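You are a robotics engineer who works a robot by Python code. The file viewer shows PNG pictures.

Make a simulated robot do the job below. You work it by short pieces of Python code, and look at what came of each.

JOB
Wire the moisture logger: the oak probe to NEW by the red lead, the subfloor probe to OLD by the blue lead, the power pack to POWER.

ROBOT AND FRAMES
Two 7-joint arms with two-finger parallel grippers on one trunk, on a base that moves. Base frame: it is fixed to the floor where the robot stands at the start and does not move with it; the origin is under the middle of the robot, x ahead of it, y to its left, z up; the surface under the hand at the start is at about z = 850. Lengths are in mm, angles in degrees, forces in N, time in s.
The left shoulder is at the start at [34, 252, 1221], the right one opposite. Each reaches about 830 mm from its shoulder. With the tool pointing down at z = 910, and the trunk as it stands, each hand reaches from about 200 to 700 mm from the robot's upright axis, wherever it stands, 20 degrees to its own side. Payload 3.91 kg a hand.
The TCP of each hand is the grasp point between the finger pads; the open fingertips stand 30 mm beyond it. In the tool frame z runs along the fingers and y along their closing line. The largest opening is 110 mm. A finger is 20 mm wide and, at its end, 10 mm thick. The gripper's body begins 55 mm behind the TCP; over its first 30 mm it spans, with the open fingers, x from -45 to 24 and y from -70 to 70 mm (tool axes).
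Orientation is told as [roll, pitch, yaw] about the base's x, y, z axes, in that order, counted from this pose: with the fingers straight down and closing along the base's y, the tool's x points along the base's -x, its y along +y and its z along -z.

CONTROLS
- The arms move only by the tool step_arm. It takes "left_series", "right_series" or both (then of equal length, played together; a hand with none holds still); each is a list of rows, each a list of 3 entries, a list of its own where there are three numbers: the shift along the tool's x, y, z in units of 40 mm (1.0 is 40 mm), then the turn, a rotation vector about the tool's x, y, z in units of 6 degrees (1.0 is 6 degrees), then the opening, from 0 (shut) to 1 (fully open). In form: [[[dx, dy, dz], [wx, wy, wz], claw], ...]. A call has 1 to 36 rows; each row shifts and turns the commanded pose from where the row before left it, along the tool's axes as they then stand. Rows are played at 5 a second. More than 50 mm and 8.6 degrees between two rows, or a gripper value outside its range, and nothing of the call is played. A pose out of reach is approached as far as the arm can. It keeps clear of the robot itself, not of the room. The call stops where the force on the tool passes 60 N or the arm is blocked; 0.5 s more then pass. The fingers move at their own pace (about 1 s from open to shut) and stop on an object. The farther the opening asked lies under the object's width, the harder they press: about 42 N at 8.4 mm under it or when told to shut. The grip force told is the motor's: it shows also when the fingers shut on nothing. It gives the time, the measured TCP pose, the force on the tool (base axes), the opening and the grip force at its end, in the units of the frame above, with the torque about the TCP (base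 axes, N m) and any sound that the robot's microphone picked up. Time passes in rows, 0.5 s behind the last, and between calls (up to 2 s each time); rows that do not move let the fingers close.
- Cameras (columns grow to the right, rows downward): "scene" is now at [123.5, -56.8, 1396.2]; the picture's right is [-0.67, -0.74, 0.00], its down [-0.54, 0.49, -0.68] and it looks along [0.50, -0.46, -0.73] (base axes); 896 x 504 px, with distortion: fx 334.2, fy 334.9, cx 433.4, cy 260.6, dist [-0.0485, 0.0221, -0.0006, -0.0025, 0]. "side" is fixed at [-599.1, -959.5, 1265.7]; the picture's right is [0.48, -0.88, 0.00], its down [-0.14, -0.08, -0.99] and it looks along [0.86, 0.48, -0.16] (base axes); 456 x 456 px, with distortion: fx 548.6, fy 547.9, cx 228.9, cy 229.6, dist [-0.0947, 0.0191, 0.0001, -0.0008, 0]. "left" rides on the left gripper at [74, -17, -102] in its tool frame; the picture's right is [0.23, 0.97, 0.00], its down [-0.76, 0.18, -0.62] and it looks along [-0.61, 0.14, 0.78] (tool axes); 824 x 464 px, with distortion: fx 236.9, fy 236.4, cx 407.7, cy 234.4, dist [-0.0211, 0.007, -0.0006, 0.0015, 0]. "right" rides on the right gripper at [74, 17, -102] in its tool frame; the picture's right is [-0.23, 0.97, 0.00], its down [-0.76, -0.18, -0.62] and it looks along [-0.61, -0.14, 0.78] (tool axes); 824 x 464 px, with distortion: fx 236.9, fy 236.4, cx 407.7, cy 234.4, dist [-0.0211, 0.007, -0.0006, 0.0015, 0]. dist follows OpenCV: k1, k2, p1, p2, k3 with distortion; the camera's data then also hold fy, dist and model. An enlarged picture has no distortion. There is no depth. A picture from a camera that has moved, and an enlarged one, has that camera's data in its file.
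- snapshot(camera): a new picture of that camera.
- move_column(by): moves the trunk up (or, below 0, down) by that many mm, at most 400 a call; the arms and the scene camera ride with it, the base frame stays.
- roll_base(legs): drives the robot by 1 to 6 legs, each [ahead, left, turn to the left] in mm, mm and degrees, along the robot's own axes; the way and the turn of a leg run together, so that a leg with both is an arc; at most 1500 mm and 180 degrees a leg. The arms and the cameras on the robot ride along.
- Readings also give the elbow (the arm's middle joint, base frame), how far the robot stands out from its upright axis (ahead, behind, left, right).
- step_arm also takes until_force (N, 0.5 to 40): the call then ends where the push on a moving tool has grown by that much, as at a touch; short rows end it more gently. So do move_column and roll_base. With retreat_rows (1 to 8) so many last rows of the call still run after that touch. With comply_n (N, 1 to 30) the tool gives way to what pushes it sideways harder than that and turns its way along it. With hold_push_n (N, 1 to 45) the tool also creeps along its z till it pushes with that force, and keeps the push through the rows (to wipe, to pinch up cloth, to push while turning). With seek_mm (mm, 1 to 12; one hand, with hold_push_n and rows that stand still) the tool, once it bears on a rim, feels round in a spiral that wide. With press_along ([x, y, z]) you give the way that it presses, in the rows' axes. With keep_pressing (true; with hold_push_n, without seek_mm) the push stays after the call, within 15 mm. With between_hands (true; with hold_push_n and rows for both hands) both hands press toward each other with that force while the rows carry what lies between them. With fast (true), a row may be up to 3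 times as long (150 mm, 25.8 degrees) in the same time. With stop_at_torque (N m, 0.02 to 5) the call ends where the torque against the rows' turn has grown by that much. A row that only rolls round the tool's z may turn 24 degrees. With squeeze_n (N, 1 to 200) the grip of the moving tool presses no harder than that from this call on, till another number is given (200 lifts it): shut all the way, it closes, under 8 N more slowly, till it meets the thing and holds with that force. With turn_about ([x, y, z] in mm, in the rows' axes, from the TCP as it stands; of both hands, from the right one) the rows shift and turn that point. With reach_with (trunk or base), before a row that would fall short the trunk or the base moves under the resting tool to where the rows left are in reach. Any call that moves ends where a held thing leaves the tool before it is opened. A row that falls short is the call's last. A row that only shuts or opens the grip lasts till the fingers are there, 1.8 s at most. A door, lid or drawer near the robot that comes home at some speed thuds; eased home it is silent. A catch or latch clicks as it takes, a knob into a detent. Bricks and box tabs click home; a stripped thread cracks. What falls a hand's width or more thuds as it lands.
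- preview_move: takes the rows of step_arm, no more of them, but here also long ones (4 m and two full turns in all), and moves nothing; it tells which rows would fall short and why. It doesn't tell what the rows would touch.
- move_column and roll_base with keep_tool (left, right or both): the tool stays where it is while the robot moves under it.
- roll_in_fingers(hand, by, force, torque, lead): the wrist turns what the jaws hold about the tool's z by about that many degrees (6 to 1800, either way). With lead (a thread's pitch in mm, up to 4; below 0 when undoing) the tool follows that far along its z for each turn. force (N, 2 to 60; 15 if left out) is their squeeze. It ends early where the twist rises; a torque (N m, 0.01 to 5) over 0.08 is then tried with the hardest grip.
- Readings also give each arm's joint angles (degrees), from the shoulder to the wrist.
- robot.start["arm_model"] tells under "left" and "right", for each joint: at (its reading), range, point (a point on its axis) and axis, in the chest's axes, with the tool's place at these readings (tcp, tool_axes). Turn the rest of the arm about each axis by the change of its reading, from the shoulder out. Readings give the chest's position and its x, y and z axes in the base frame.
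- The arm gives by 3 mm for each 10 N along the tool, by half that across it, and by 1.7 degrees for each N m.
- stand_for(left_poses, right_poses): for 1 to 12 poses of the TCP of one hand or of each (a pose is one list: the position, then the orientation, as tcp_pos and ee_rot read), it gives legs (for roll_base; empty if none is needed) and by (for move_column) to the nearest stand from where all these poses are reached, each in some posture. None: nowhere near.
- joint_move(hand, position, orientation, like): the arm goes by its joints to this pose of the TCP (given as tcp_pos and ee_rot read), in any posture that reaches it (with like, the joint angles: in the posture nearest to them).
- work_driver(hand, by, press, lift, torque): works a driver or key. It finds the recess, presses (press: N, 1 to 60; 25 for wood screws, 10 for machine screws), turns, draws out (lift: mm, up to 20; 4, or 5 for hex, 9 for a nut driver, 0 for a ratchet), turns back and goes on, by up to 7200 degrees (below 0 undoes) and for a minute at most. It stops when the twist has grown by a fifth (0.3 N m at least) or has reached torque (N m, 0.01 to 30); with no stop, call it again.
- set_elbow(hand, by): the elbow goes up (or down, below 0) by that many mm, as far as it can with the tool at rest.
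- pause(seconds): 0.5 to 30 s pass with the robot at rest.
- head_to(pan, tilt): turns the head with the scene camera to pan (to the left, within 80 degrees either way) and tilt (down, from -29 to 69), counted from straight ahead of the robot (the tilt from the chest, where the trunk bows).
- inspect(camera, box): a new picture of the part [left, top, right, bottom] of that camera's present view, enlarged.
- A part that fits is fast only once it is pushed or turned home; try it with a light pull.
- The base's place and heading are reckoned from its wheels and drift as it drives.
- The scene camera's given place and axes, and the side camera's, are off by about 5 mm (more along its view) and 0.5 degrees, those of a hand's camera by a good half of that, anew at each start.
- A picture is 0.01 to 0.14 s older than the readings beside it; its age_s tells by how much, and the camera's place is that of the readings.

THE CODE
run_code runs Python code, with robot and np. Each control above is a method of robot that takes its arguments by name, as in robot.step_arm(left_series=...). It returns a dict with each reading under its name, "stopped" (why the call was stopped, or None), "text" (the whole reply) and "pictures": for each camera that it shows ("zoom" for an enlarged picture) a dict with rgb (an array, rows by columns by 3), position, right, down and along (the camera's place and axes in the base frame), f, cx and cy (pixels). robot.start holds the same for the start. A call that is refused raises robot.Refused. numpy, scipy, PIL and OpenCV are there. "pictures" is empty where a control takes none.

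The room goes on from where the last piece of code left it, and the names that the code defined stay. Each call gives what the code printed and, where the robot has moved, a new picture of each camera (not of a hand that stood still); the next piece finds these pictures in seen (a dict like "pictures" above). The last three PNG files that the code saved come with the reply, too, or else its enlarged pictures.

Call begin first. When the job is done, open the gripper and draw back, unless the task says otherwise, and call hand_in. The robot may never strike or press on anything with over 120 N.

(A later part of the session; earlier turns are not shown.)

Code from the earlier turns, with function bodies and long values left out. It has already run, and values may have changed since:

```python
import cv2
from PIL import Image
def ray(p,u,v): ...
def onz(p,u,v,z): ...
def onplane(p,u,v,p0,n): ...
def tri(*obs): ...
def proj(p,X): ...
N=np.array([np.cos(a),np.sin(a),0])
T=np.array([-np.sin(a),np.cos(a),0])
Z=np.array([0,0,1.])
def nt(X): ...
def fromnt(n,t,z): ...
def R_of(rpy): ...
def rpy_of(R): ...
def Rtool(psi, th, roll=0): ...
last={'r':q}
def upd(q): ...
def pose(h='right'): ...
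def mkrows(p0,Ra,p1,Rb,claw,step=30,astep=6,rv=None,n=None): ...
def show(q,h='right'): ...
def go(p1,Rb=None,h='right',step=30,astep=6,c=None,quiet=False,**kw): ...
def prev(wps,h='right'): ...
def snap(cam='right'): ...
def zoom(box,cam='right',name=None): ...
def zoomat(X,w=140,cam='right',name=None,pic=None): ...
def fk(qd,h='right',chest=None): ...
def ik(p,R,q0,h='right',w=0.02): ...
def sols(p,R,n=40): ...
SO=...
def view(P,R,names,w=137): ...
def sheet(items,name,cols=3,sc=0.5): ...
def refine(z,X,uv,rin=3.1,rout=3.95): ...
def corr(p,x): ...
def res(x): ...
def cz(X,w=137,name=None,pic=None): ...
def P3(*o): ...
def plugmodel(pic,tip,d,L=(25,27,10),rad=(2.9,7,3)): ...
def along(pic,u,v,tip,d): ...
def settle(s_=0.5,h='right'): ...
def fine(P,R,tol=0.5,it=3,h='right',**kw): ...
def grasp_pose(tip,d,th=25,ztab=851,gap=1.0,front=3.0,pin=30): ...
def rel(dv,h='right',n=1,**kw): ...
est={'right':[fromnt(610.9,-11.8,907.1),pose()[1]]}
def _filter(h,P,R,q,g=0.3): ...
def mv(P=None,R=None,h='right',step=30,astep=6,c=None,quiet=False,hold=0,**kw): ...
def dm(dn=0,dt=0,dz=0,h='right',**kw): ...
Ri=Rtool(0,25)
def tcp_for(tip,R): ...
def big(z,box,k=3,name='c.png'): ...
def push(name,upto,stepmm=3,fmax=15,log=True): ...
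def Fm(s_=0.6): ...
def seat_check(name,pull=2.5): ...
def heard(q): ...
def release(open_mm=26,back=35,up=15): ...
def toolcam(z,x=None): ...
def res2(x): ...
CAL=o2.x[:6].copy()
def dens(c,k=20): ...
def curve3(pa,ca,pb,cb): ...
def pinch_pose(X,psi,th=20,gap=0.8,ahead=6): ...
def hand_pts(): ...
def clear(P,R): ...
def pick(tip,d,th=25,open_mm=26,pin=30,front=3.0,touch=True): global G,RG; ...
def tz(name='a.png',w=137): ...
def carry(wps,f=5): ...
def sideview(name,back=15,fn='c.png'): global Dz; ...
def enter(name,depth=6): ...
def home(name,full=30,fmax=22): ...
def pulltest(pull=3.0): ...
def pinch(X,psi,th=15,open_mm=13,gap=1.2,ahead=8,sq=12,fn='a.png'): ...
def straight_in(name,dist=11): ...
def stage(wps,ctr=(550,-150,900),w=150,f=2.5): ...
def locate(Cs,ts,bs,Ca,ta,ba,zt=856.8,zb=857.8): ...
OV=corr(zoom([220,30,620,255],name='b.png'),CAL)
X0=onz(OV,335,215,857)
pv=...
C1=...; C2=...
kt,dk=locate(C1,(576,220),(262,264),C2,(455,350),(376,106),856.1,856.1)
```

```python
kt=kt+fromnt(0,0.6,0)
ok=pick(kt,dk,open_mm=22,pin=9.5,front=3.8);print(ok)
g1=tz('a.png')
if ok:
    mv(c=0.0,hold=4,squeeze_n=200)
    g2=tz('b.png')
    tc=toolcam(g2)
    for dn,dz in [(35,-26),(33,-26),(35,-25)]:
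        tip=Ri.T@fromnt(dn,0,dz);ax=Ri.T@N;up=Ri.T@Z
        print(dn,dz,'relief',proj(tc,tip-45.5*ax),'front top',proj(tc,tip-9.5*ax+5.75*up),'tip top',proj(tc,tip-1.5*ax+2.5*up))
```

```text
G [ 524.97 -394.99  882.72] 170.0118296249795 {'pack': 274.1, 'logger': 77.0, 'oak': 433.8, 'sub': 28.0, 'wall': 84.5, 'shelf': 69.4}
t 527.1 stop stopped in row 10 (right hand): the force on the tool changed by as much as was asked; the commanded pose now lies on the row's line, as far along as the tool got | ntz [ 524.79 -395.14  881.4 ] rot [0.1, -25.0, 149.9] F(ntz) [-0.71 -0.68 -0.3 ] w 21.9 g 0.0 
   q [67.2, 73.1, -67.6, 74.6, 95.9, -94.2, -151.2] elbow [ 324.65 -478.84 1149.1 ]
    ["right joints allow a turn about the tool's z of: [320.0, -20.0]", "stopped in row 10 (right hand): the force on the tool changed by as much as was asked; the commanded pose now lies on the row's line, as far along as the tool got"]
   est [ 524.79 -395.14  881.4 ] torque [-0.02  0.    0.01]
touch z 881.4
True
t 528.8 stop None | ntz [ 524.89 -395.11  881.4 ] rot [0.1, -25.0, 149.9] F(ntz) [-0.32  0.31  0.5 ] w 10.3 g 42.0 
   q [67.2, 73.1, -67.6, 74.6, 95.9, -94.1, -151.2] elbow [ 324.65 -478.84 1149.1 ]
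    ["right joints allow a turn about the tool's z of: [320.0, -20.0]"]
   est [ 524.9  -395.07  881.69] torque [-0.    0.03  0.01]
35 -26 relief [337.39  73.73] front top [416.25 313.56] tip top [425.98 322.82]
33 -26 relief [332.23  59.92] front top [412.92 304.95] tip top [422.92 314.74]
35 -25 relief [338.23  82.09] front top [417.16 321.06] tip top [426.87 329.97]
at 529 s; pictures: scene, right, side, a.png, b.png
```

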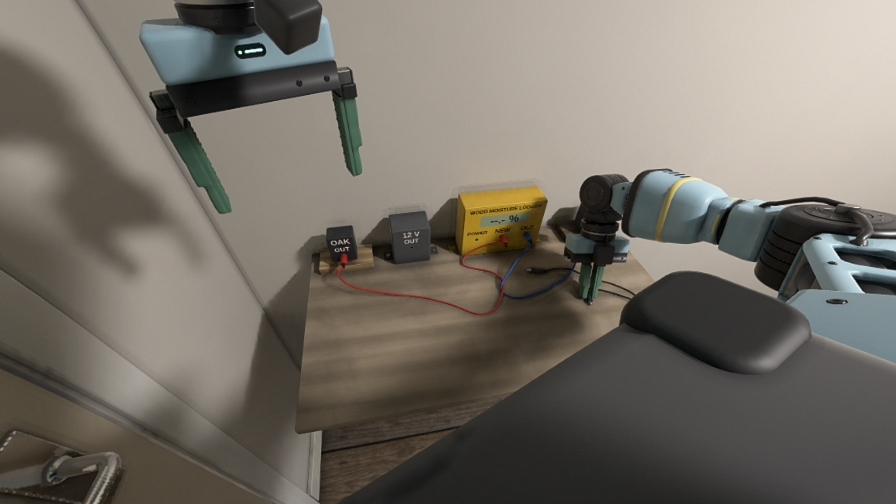

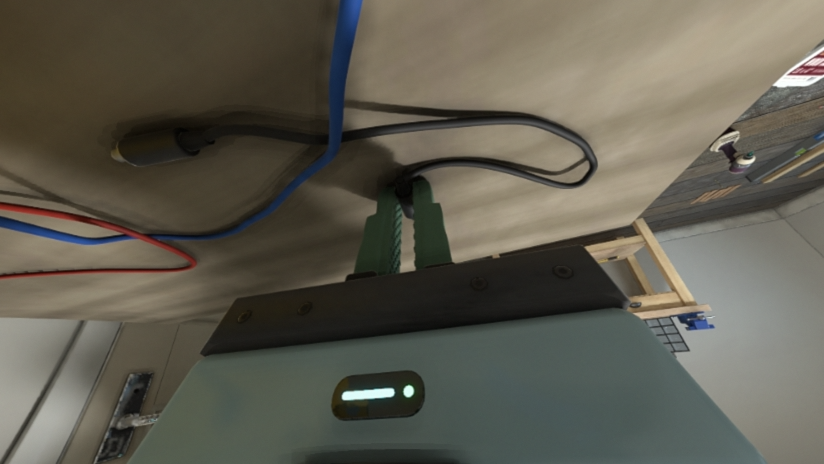

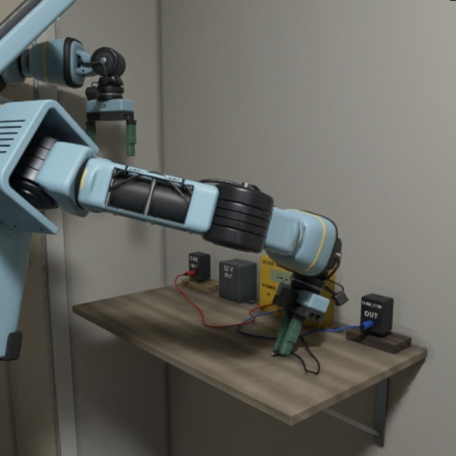

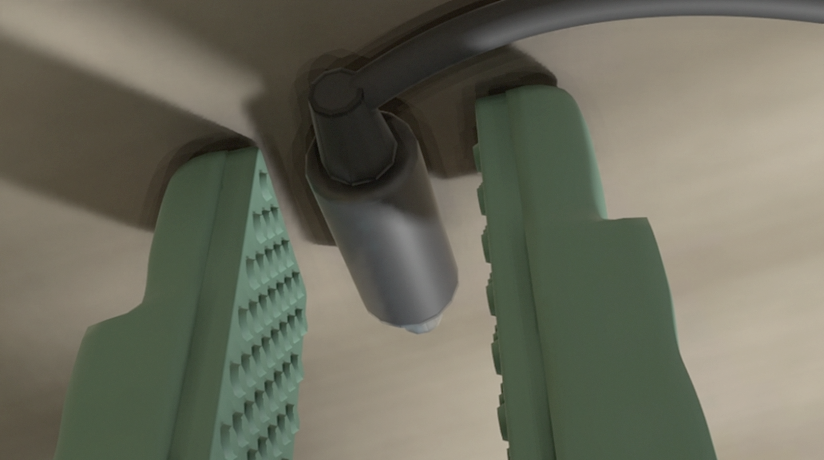

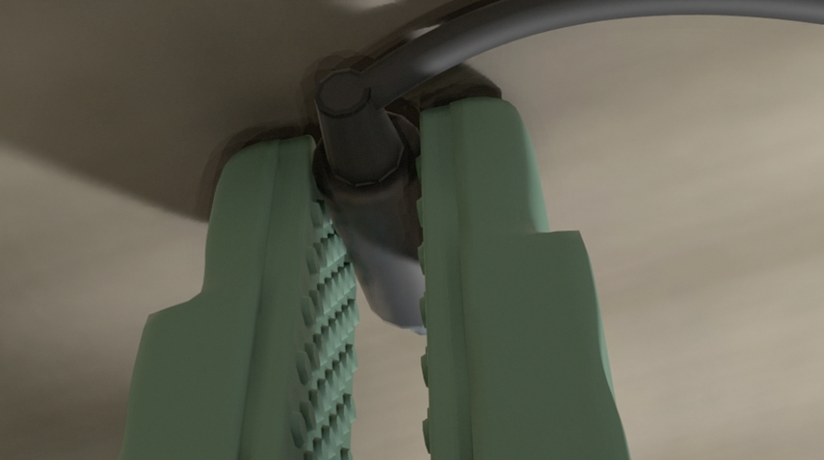

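```python
TIP=Ri.T@fromnt(35.8,-0.3,-25.7)
wp=[(500,-395,925,170,25),(450,-340,935,110,25),(415,-220,935,90,25),(395,-60,930,90,25),(390,70,925,90,25)]
pv=prev([(fromnt(*w[:3]),Rtool(w[3],w[4])) for w in wp]+[(fromnt(500,30,930),Rtool(30,25)),(fromnt(625,-40,925),Ri)])
fr=[]
stage(wp[:3],ctr=(520,-330,890),w=200,f=3)
sheet(fr,'a.png',2,1.2)
```

```text
13 every row is in reach
[ 500.25 -394.94  925.27] [ 0.76 -0.04 -0.1 ] 10.3 [] 68.3
[ 449.7  -339.95  935.27] [-0.15 -0.16  0.  ] 10.3 [] 121.7
[ 414.94 -220.03  935.39] [-0.77 -0.81  0.3 ] 10.3 [] 121.7
at 540 s; pictures: scene, right, side, a.png
```

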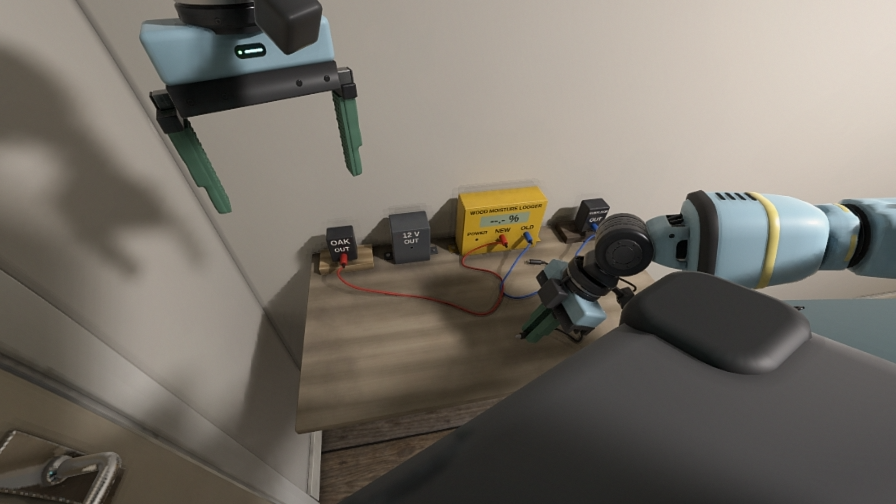

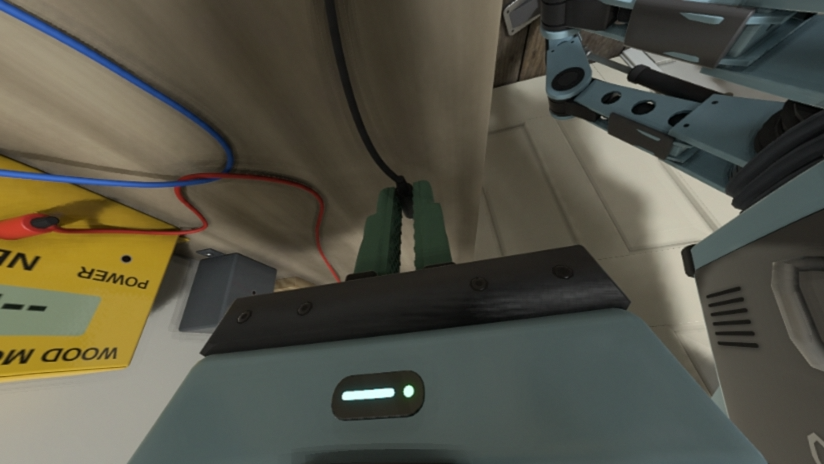

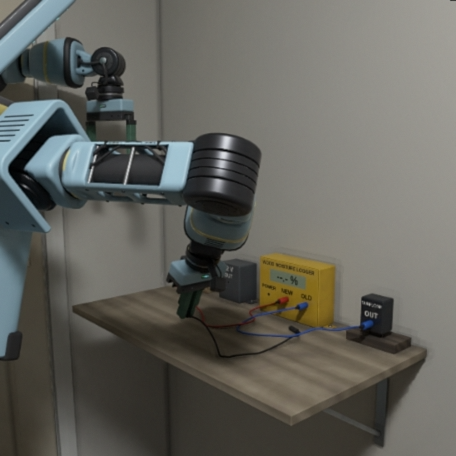

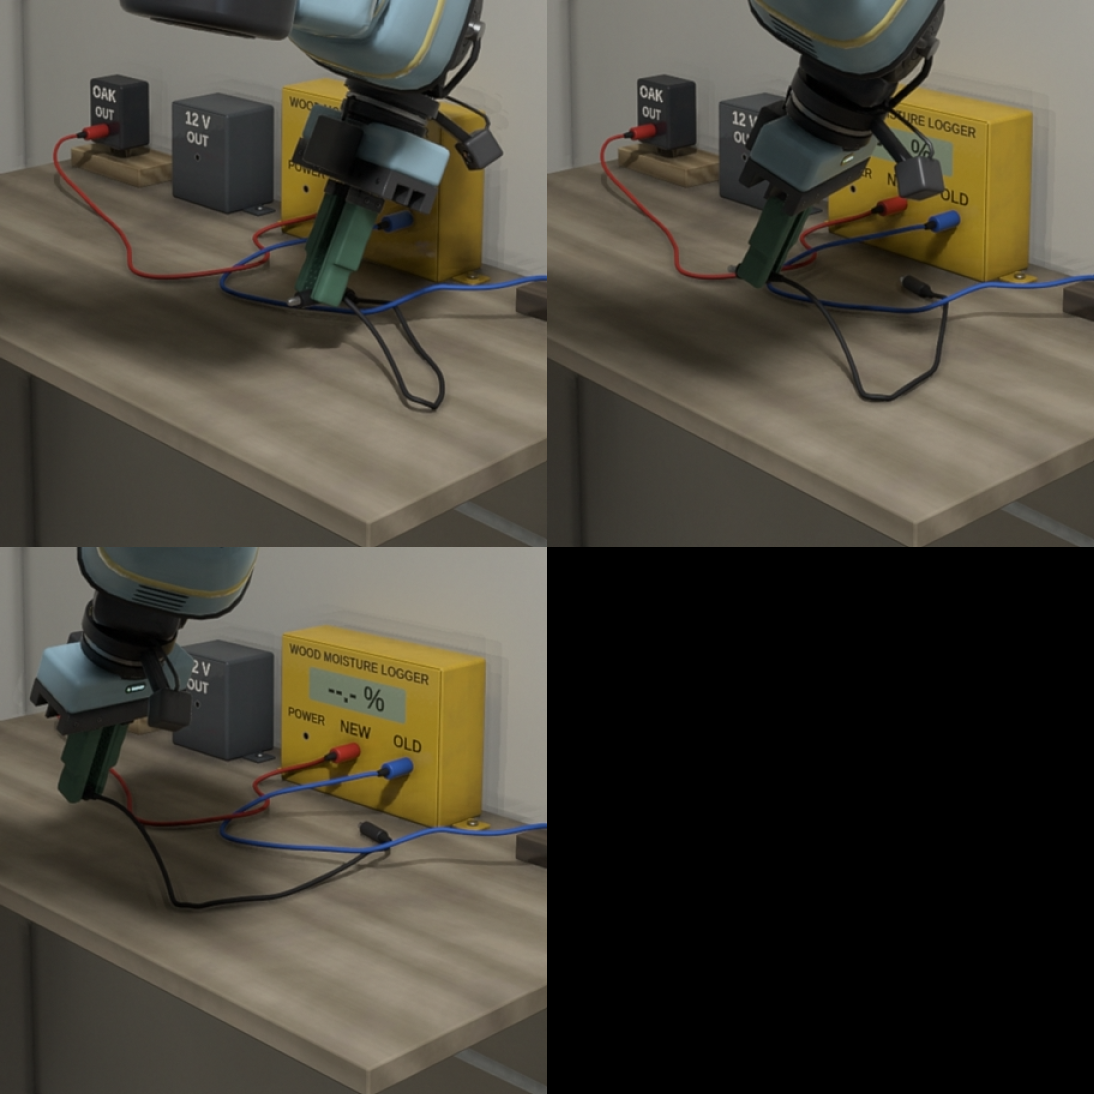

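```python
fr=[]
stage([(400,-130,932,90,25),(390,-50,930,90,25),(385,10,925,90,25),(385,70,922,90,25)],ctr=(520,-250,890),w=200,f=2.5)
sheet(fr,'a.png',2,1.2);show(last['r'])
```

```text
[ 400.01 -130.04  931.85] [-0.55  0.33 -0.7 ] 10.3 [] 118.7
[390.07 -50.43 929.94] [ 0.41  0.04 -0.9 ] 10.3 [] 116.7
[385.03  10.45 925.24] [-0.37 -0.45  0.1 ] 10.3 [] 111.7
[384.81  70.5  922.03] [ 0.24 -0.66 -0.6 ] 10.3 [] 108.7
t 554.4 stop None | ntz [384.36  71.68 922.1 ] rot [0.0, -25.0, 70.0] F(ntz) [ 0.24 -0.66 -0.6 ] w 10.3 g 41.1 
   q [69.6, 37.6, -72.2, 121.9, 59.2, -74.5, 7.4] elbow [ 398.28 -316.25 1058.4 ]
    ["right joints allow a turn about the tool's z of: [200.0, -230.0]"]
at 554 s; pictures: scene, right, side, a.png
```

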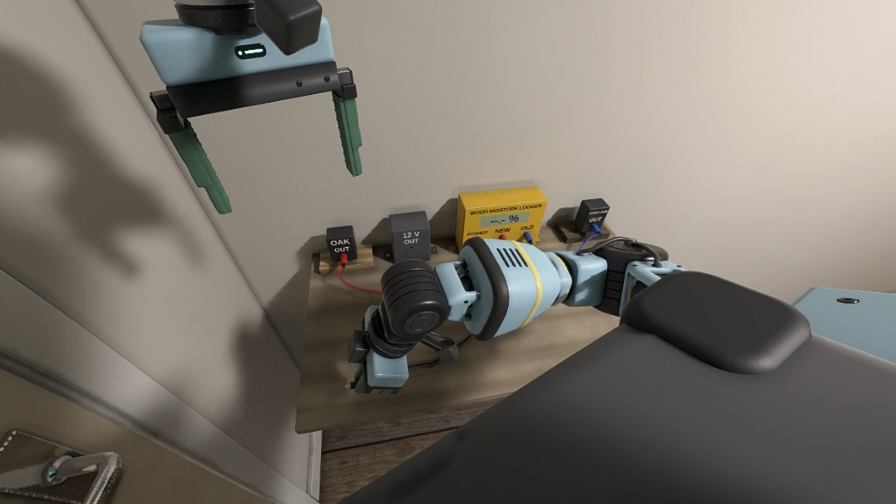

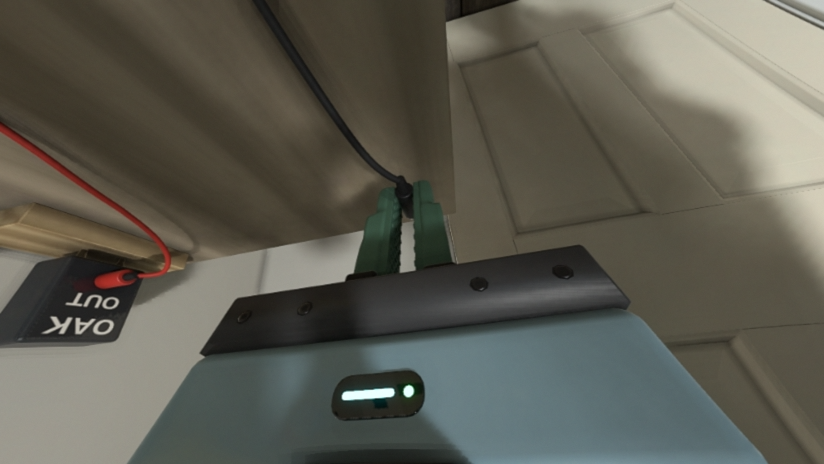

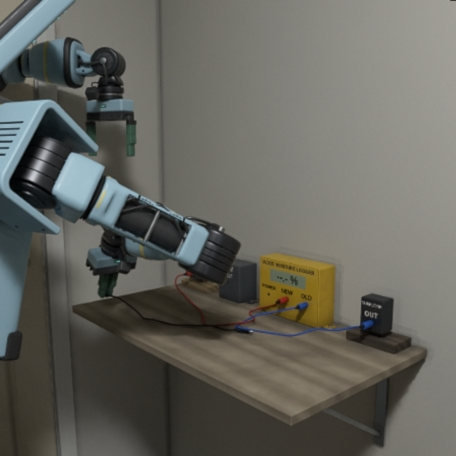

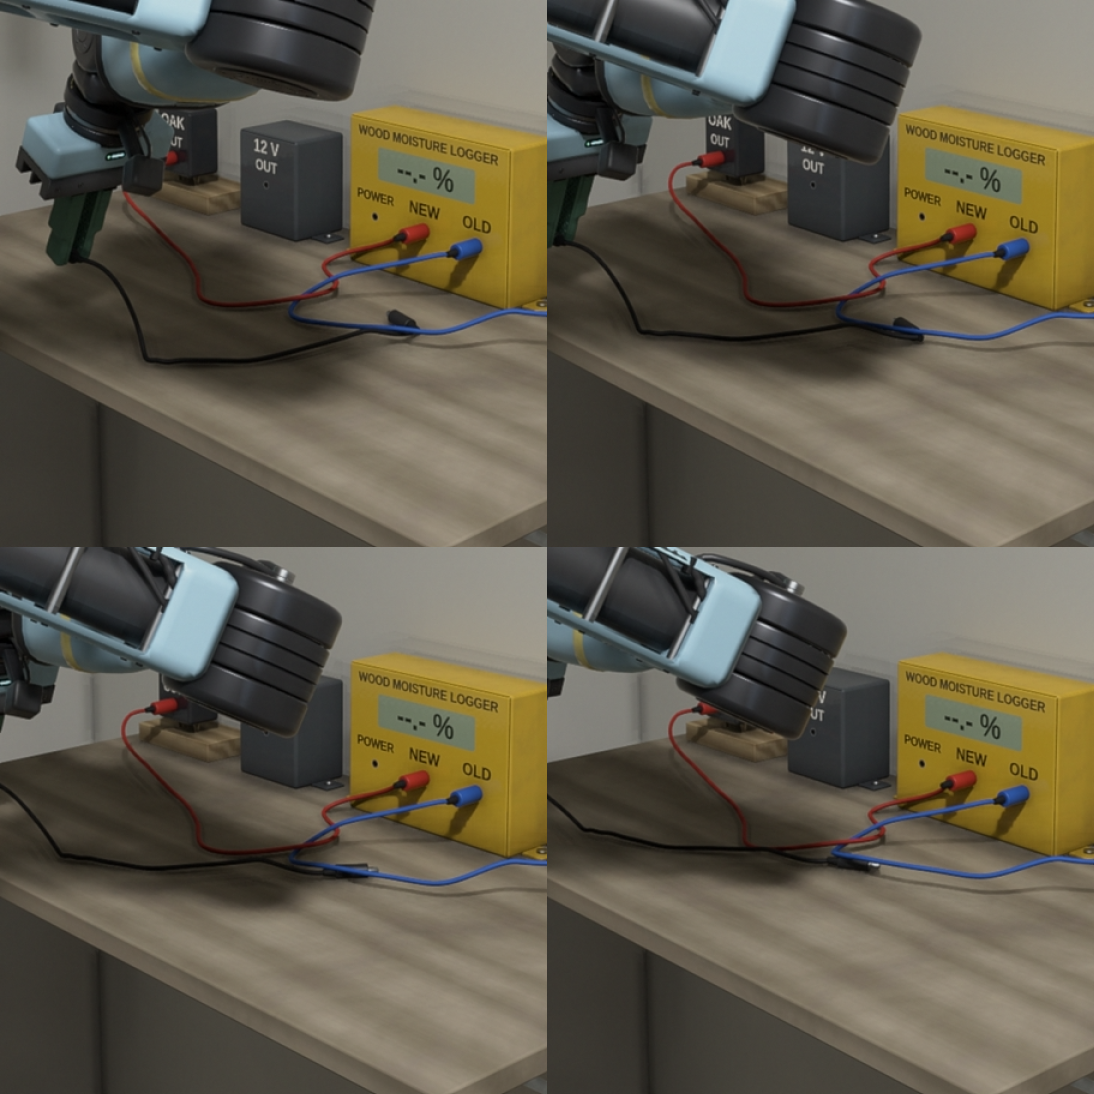

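```python
wp=[(365,125,920,90,25),(365,180,918,90,25)]
pv=prev([(fromnt(*w[:3]),Rtool(w[3],w[4])) for w in wp]+[(fromnt(480,150,935),Rtool(50,25)),(fromnt(570,60,945),Rtool(10,25)),(fromnt(625,-40,925),Ri)])
fr=[]
if 'every row' in pv['text']: stage(wp,ctr=(480,-180,890),w=200,f=2.5)
sheet(fr,'a.png',2,1.2);show(last['r'])
```

```text
7 every row is in reach
[364.72 124.41 920.  ] [ 0.45  0.8  -0.1 ] 10.3 [] 106.7
[364.67 180.07 918.12] [ 0.41  0.04 -0.6 ] 10.3 [] 104.7
t 560.2 stop None | ntz [363.9  180.23 918.4 ] rot [0.0, -25.0, 70.0] F(ntz) [ 0.41  0.04 -0.6 ] w 10.3 g 42.3 
   q [72.0, 18.2, -74.7, 107.6, 54.4, -77.4, 11.6] elbow [ 401.57 -202.78 1040.5 ]
    ["right joints allow a turn about the tool's z of: [200.0, -240.0]"]
at 560 s; pictures: scene, right, side, a.png
```

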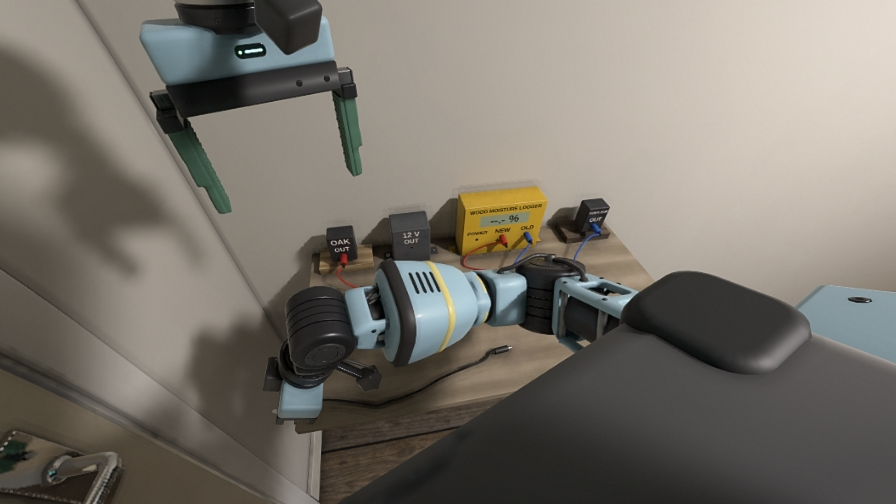

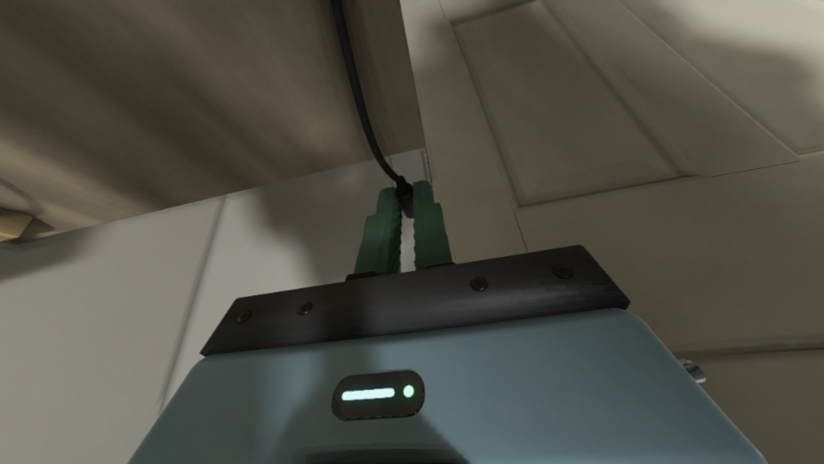

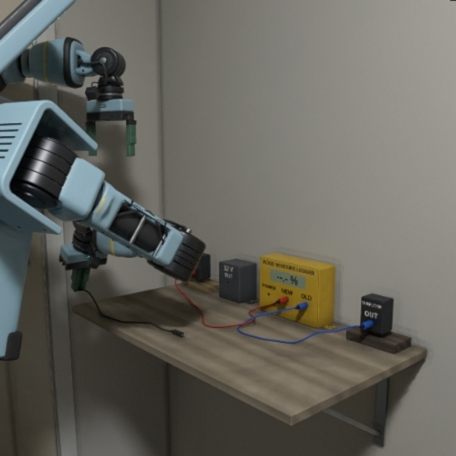

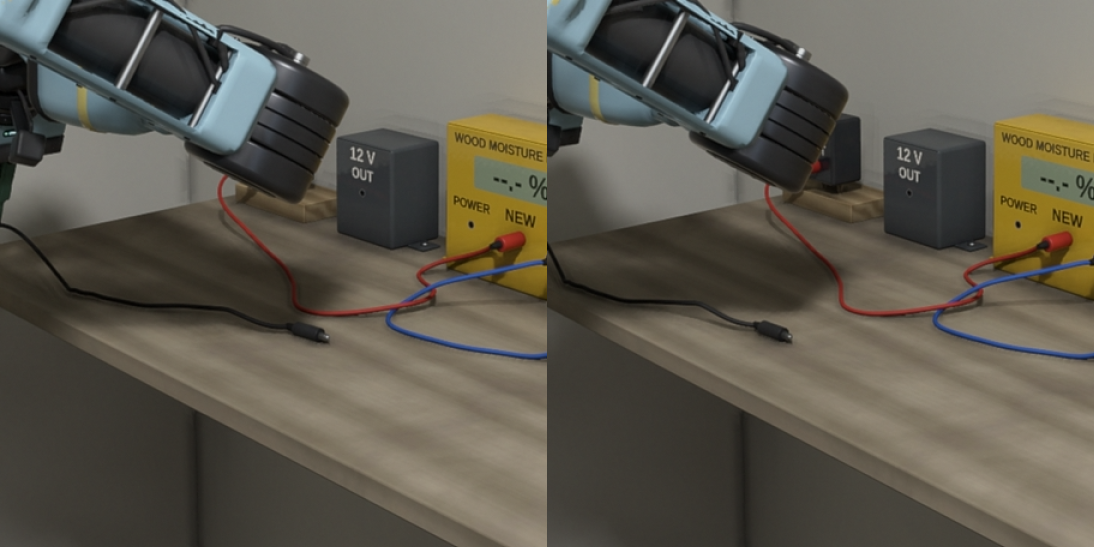

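```python
fr=[]
stage([(480,150,935,55,25),(555,90,952,25,25),(600,10,948,5,25)],ctr=(480,-120,890),w=220,f=2.5)
carry([(tcp_for(SO['12V']-N*14,Ri),Ri)],3)
fr.append(zoomat(fromnt(480,-120,890),220,'side')['rgb'])
sheet(fr,'b.png',2,1.1)
sideview('12V');g3=tz('a.png')
```

```text
[480.   150.04 935.24] [-0.02  0.63 -0.6 ] 10.3 [] 121.7
[555.15  89.66 952.27] [ 0.41 -1.13  0.2 ] 10.3 [] 119.9
[599.52   9.45 948.18] [ 0.02 -0.63 -0.3 ] 10.3 [] 96.4
[632.39 -39.06 924.87] F [-0.57  0.11 -0.4 ] 10.3 []
rel. to socket px: tip [-97.  25.] pin base [-309.   71.] relief [-570.  128.] per mm [array([ 6.9, -1.5]), array([-5.9, -1.7]), array([-0. , -8.8])]
at 578 s; pictures: scene, right, side, b.png, c.png, a.png
```

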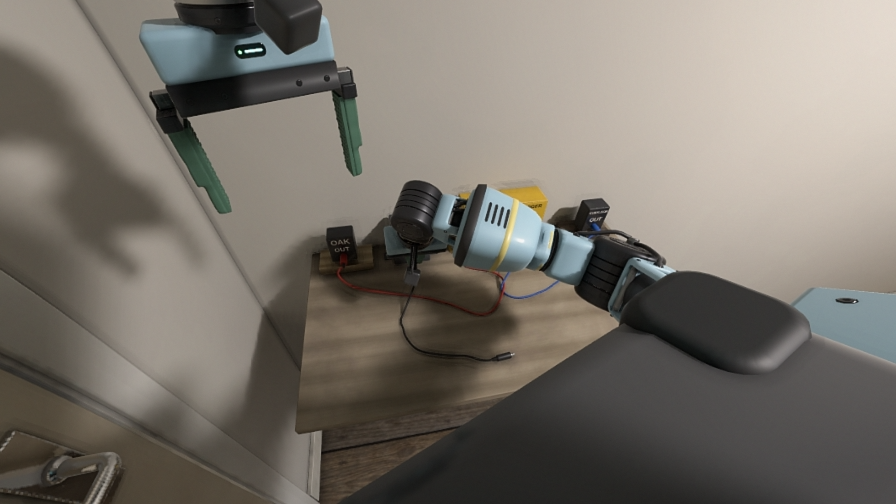

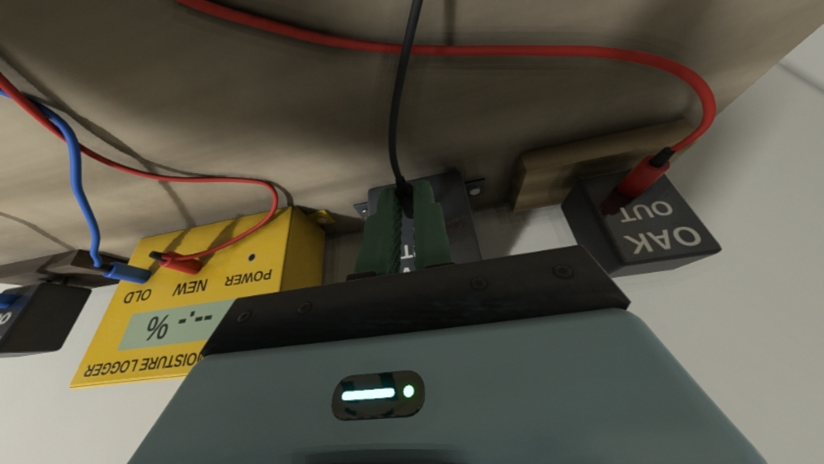

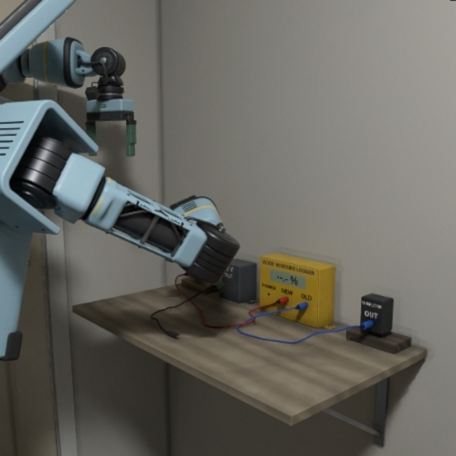

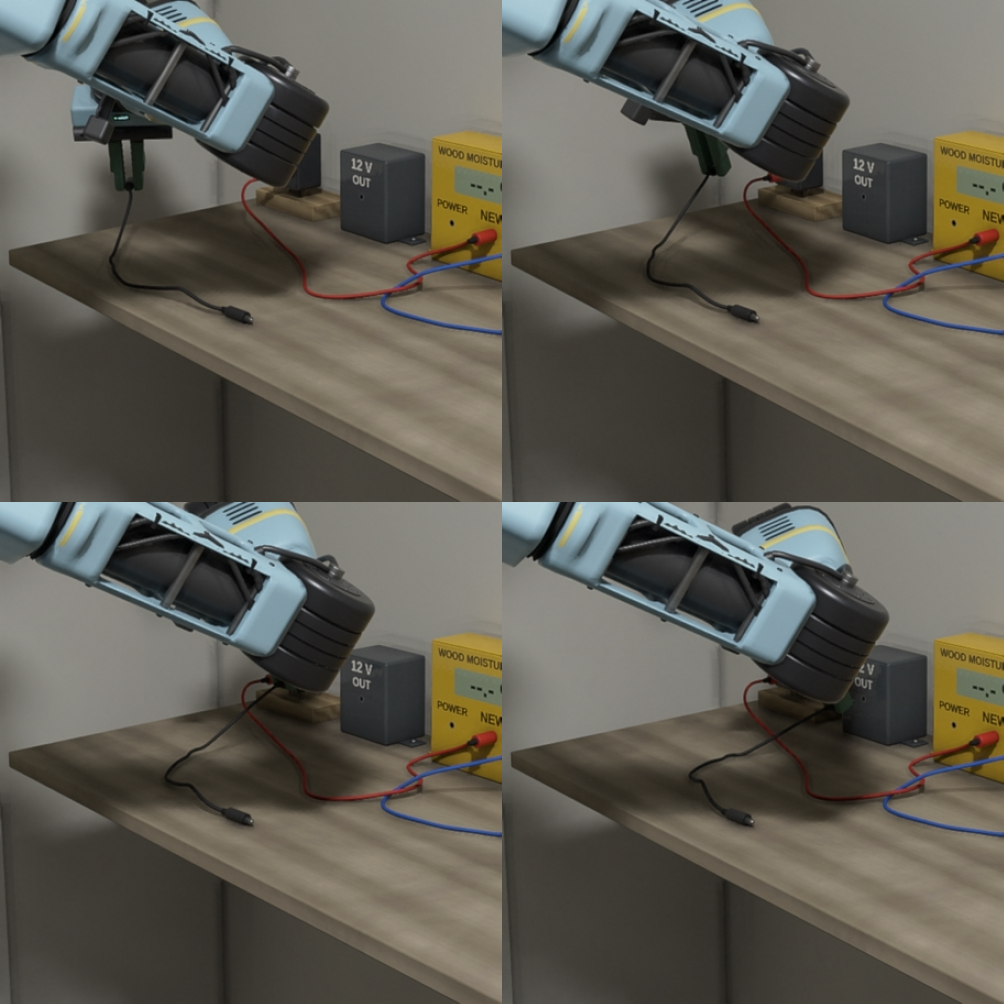

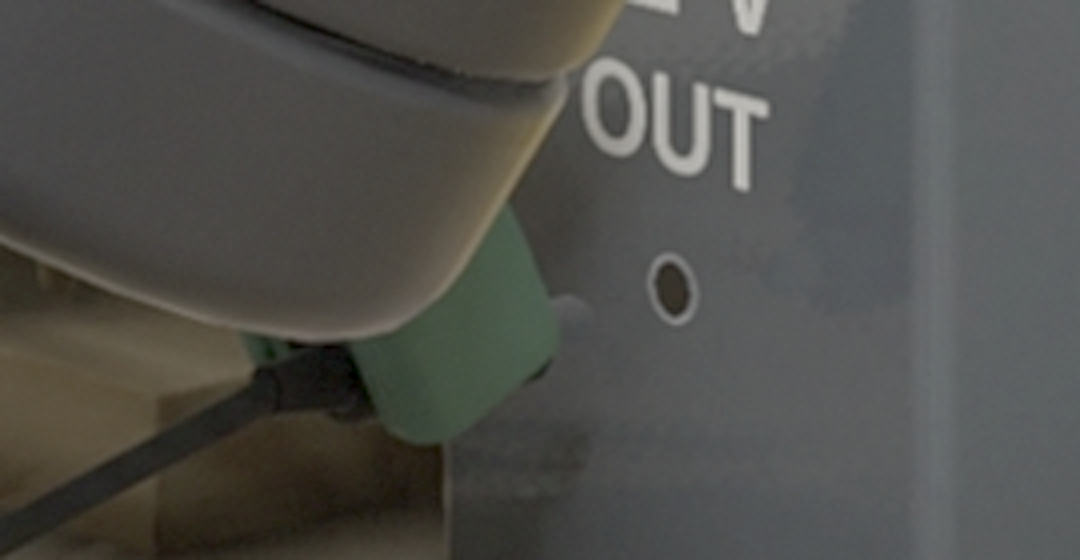

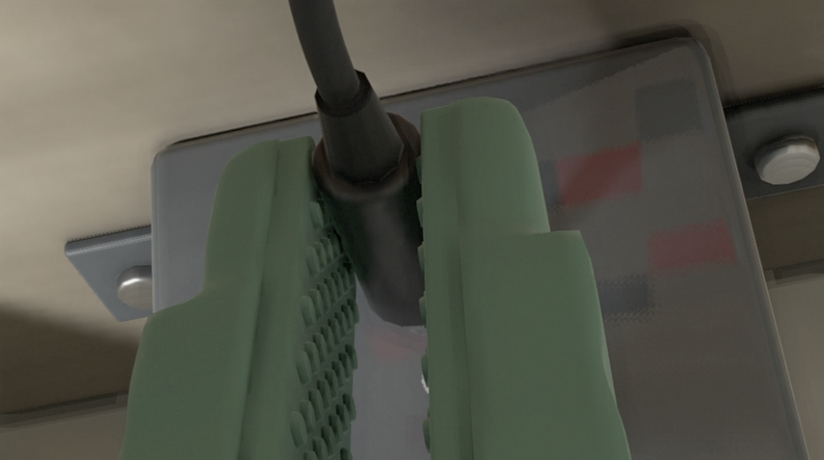

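```python
q=upd(robot.set_elbow(hand='right',by=70));show(q)
settle();p_,R_=pose();est['right']=[0.5*(p_+est['right'][0]),R_]
mv(tcp_for(SO['12V']-N*8+Z*0.4,Ri),Ri,step=3,until_force=3,quiet=True);settle()
sideview('12V');g3=tz(None)
def ring(z,X,r_=4.35):
    im=(255*(z['rgb']/255.)**0.7).astype(np.uint8)
    pts=np.array([proj(z,X+r_*(np.cos(a)*T+np.sin(a)*Z)) for a in np.linspace(0,6.283,40)])
    cv2.polylines(im,[(pts*16).astype(np.int32)],True,(0,255,0),1,cv2.LINE_AA,4);return im
im=ring(g3,SO['12V']);Image.fromarray(cv2.resize(im[250:430,330:530],None,fx=4,fy=4,interpolation=cv2.INTER_CUBIC)).save('a.png')
tc=toolcam(g3);print('pin axis on face (tool model)',proj(tc,TIP+Ri.T@N*7),'socket',proj(g3,SO['12V']))
```

```text
t 578.9 stop None | ntz [630.59 -38.76 925.9 ] rot [-0.2, -25.4, -20.0] F(ntz) [ 0.62  0.33 -0.4 ] w 10.3 g 42.2 
   q [86.5, 40.6, -82.3, 92.4, 50.3, -78.1, 75.1] elbow [ 428.49 -318.24 1128.1 ]
rel. to socket px: tip [-55.   8.] pin base [-265.   54.] relief [-525.  111.] per mm [array([ 6.9, -1.5]), array([-5.9, -1.7]), array([-0. , -8.8])]
pin axis on face (tool model) [435.19 343.62] socket [439.05 353.07]
at 581 s; pictures: scene, right, side, c.png, a.png
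```

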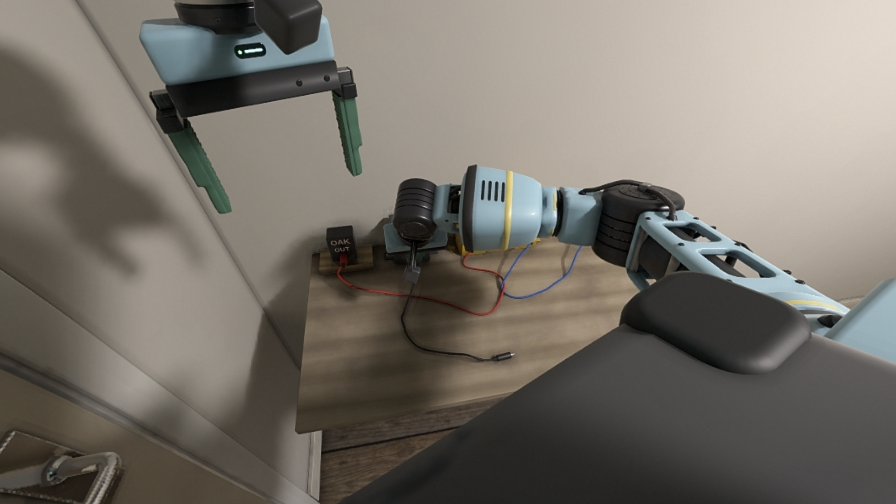

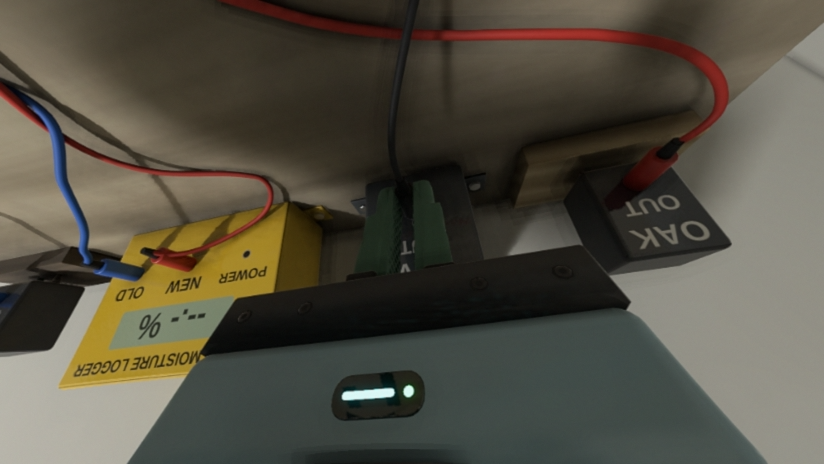

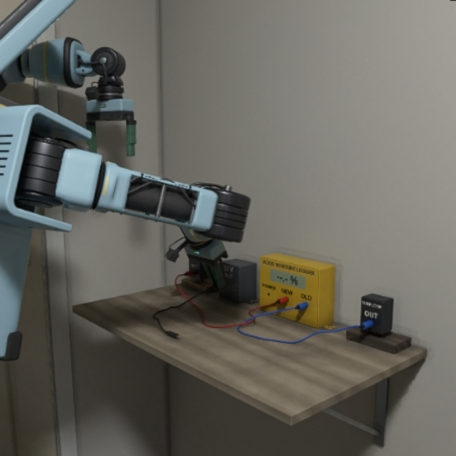

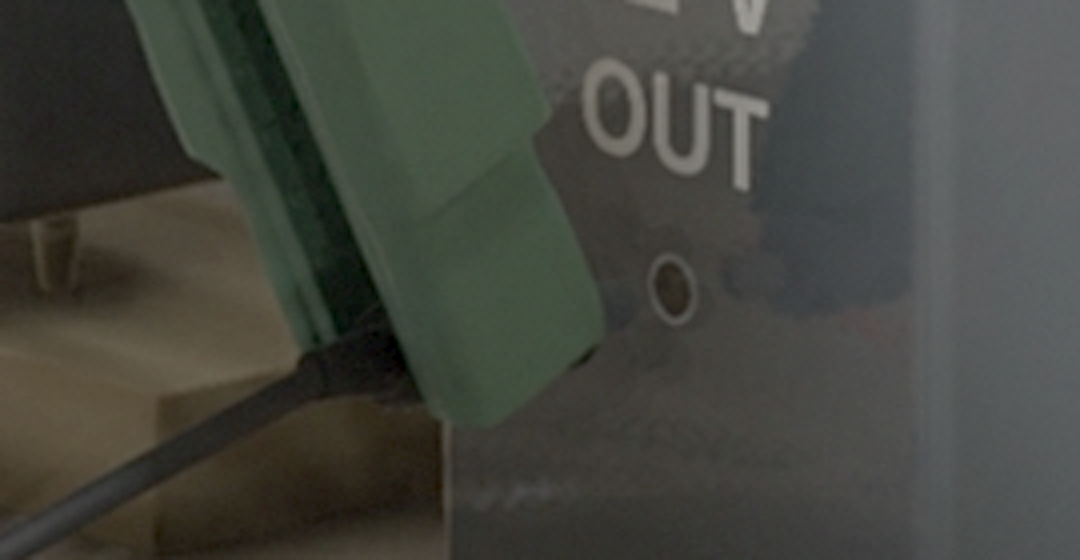

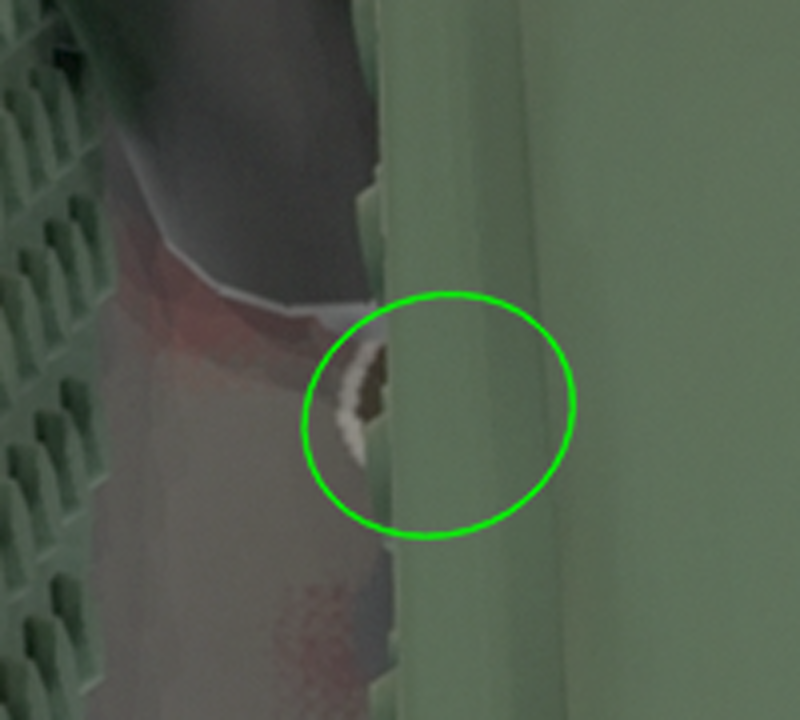

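```python
dm(3,0.9,0.1,step=2,until_force=3,quiet=True)
ok=straight_in('12V',7)
if ok: sn=home('12V',full=9.5)
sideview('12V');g3=tz('a.png')
```

```text
tip [ 0.65  0.6  -0.42] F [-3.82 -0.33 -0.3 ]
tip [3.63 0.49 0.58] F [-6.62 -1.98  2.1 ] 10.3 []
tip [ 3.72  1.22 -0.53] F [-10.    -2.36   1.3 ] 10.3 []
tip [7.94 0.36 0.03] F [-8.14 -1.9  -0.7 ] 10.3 ['heard: snap']
tip [7.8  0.67 0.23] F [-11.14  -2.14   3.  ] 10.3 []
tip [7.8  0.77 0.03] F [-15.22  -2.03   0.7 ] 10.3 []
rel. to socket px: tip [ 70. -19.] pin base [-137.   27.] relief [-392.   83.] per mm [array([ 6.8, -1.5]), array([-5.9, -1.7]), array([-0. , -8.8])]
at 592 s; pictures: scene, right, side, c.png, a.png
```

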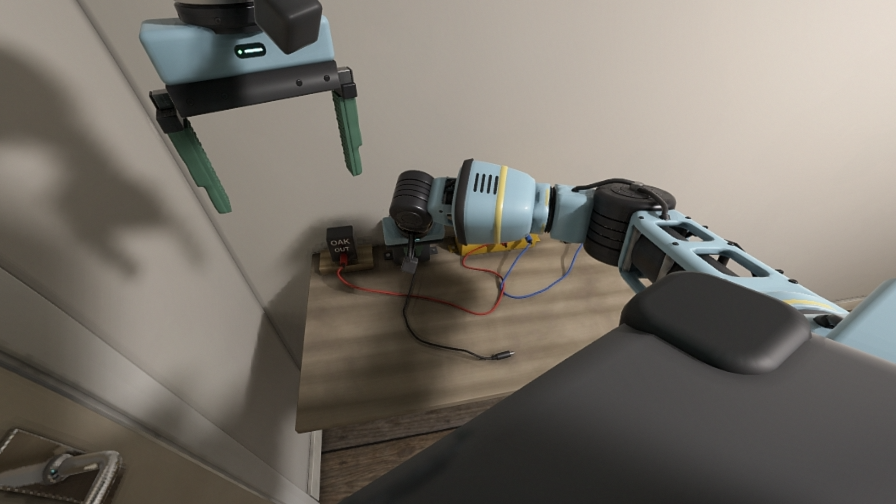

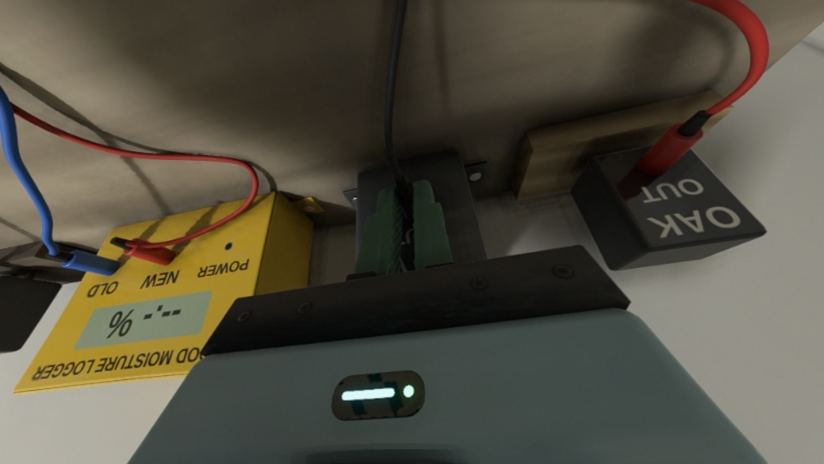

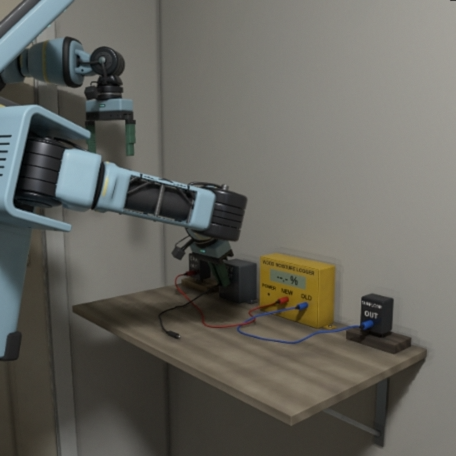

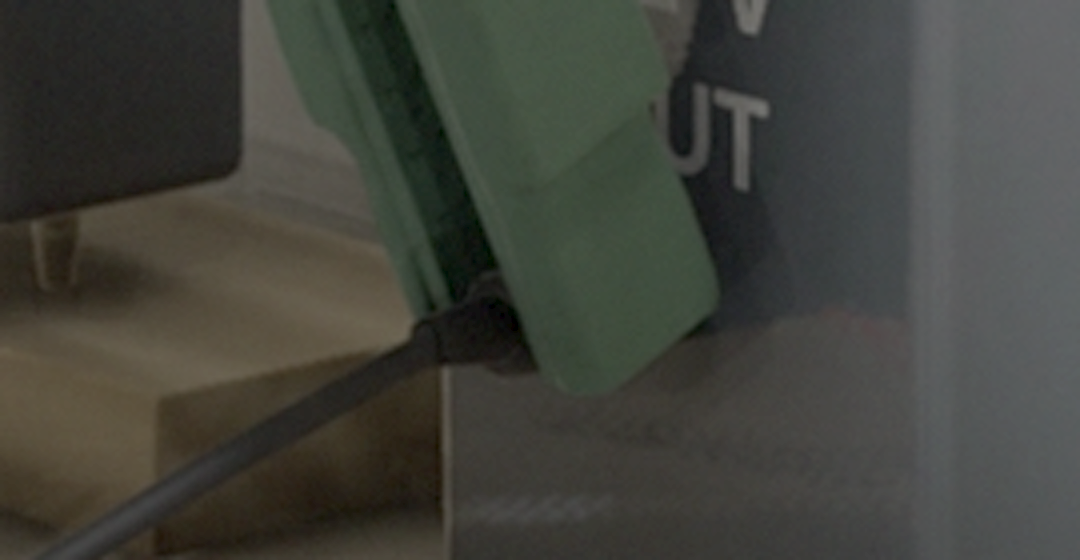

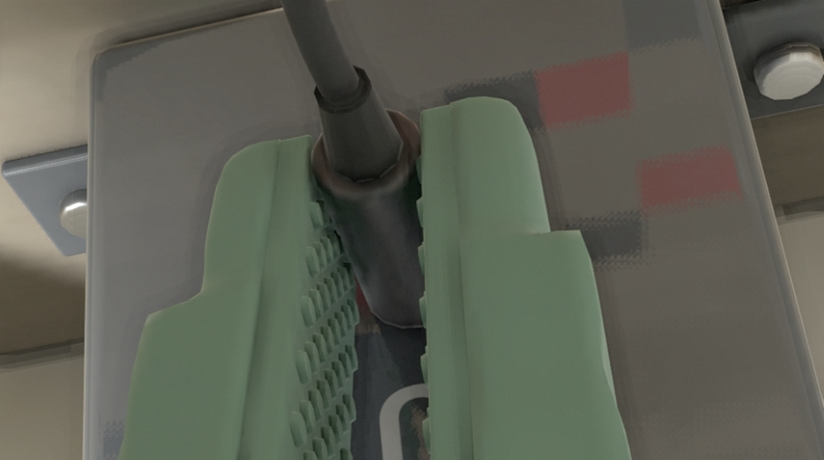

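```python
pulltest(2.5)
release(24,25,30)
sideview('12V',fn='c.png')
dm(-20,0,25,quiet=True)
sc=snap('scene');X0=onz(sc,502,355,856);print(nt(X0))
mv(fromnt(450,-165,960),Rtool(0,0),c=0.7,quiet=True);settle()
pic=corr(snap(),CAL)
C1=cz(X0,170,'a.png')
```

```text
pull [ 4.48  3.76 -0.3 ] moved [-0.46 -0.49 -0.4 ]
  rest [-2.52  1.96  0.  ] moved [-0.4  -0.36 -0.3 ]
t 601.3 stop None | ntz [631.33 -40.52 954.7 ] rot [0.1, -24.7, -19.8] F(ntz) [-0.5   0.78  1.  ] w 24.2 g 0.1 
   q [88.7, 41.6, -80.7, 94.4, 53.0, -80.8, 73.9] elbow [ 427.91 -322.5  1143.4 ]
    ["right joints allow a turn about the tool's z of: [160.0, -260.0]"]
   est [630.89 -40.71 955.26] torque [-0.01 -0.    0.  ]
rel. to socket px: tip [-101. -240.] pin base [-313. -197.] relief [-576. -144.] per mm [array([ 7. , -1.4]), array([-5.9, -1.6]), array([-0. , -8.9])]
[ 418.99 -168.05  856.  ]
at 605 s; pictures: scene, right, side, c.png, a.png
```

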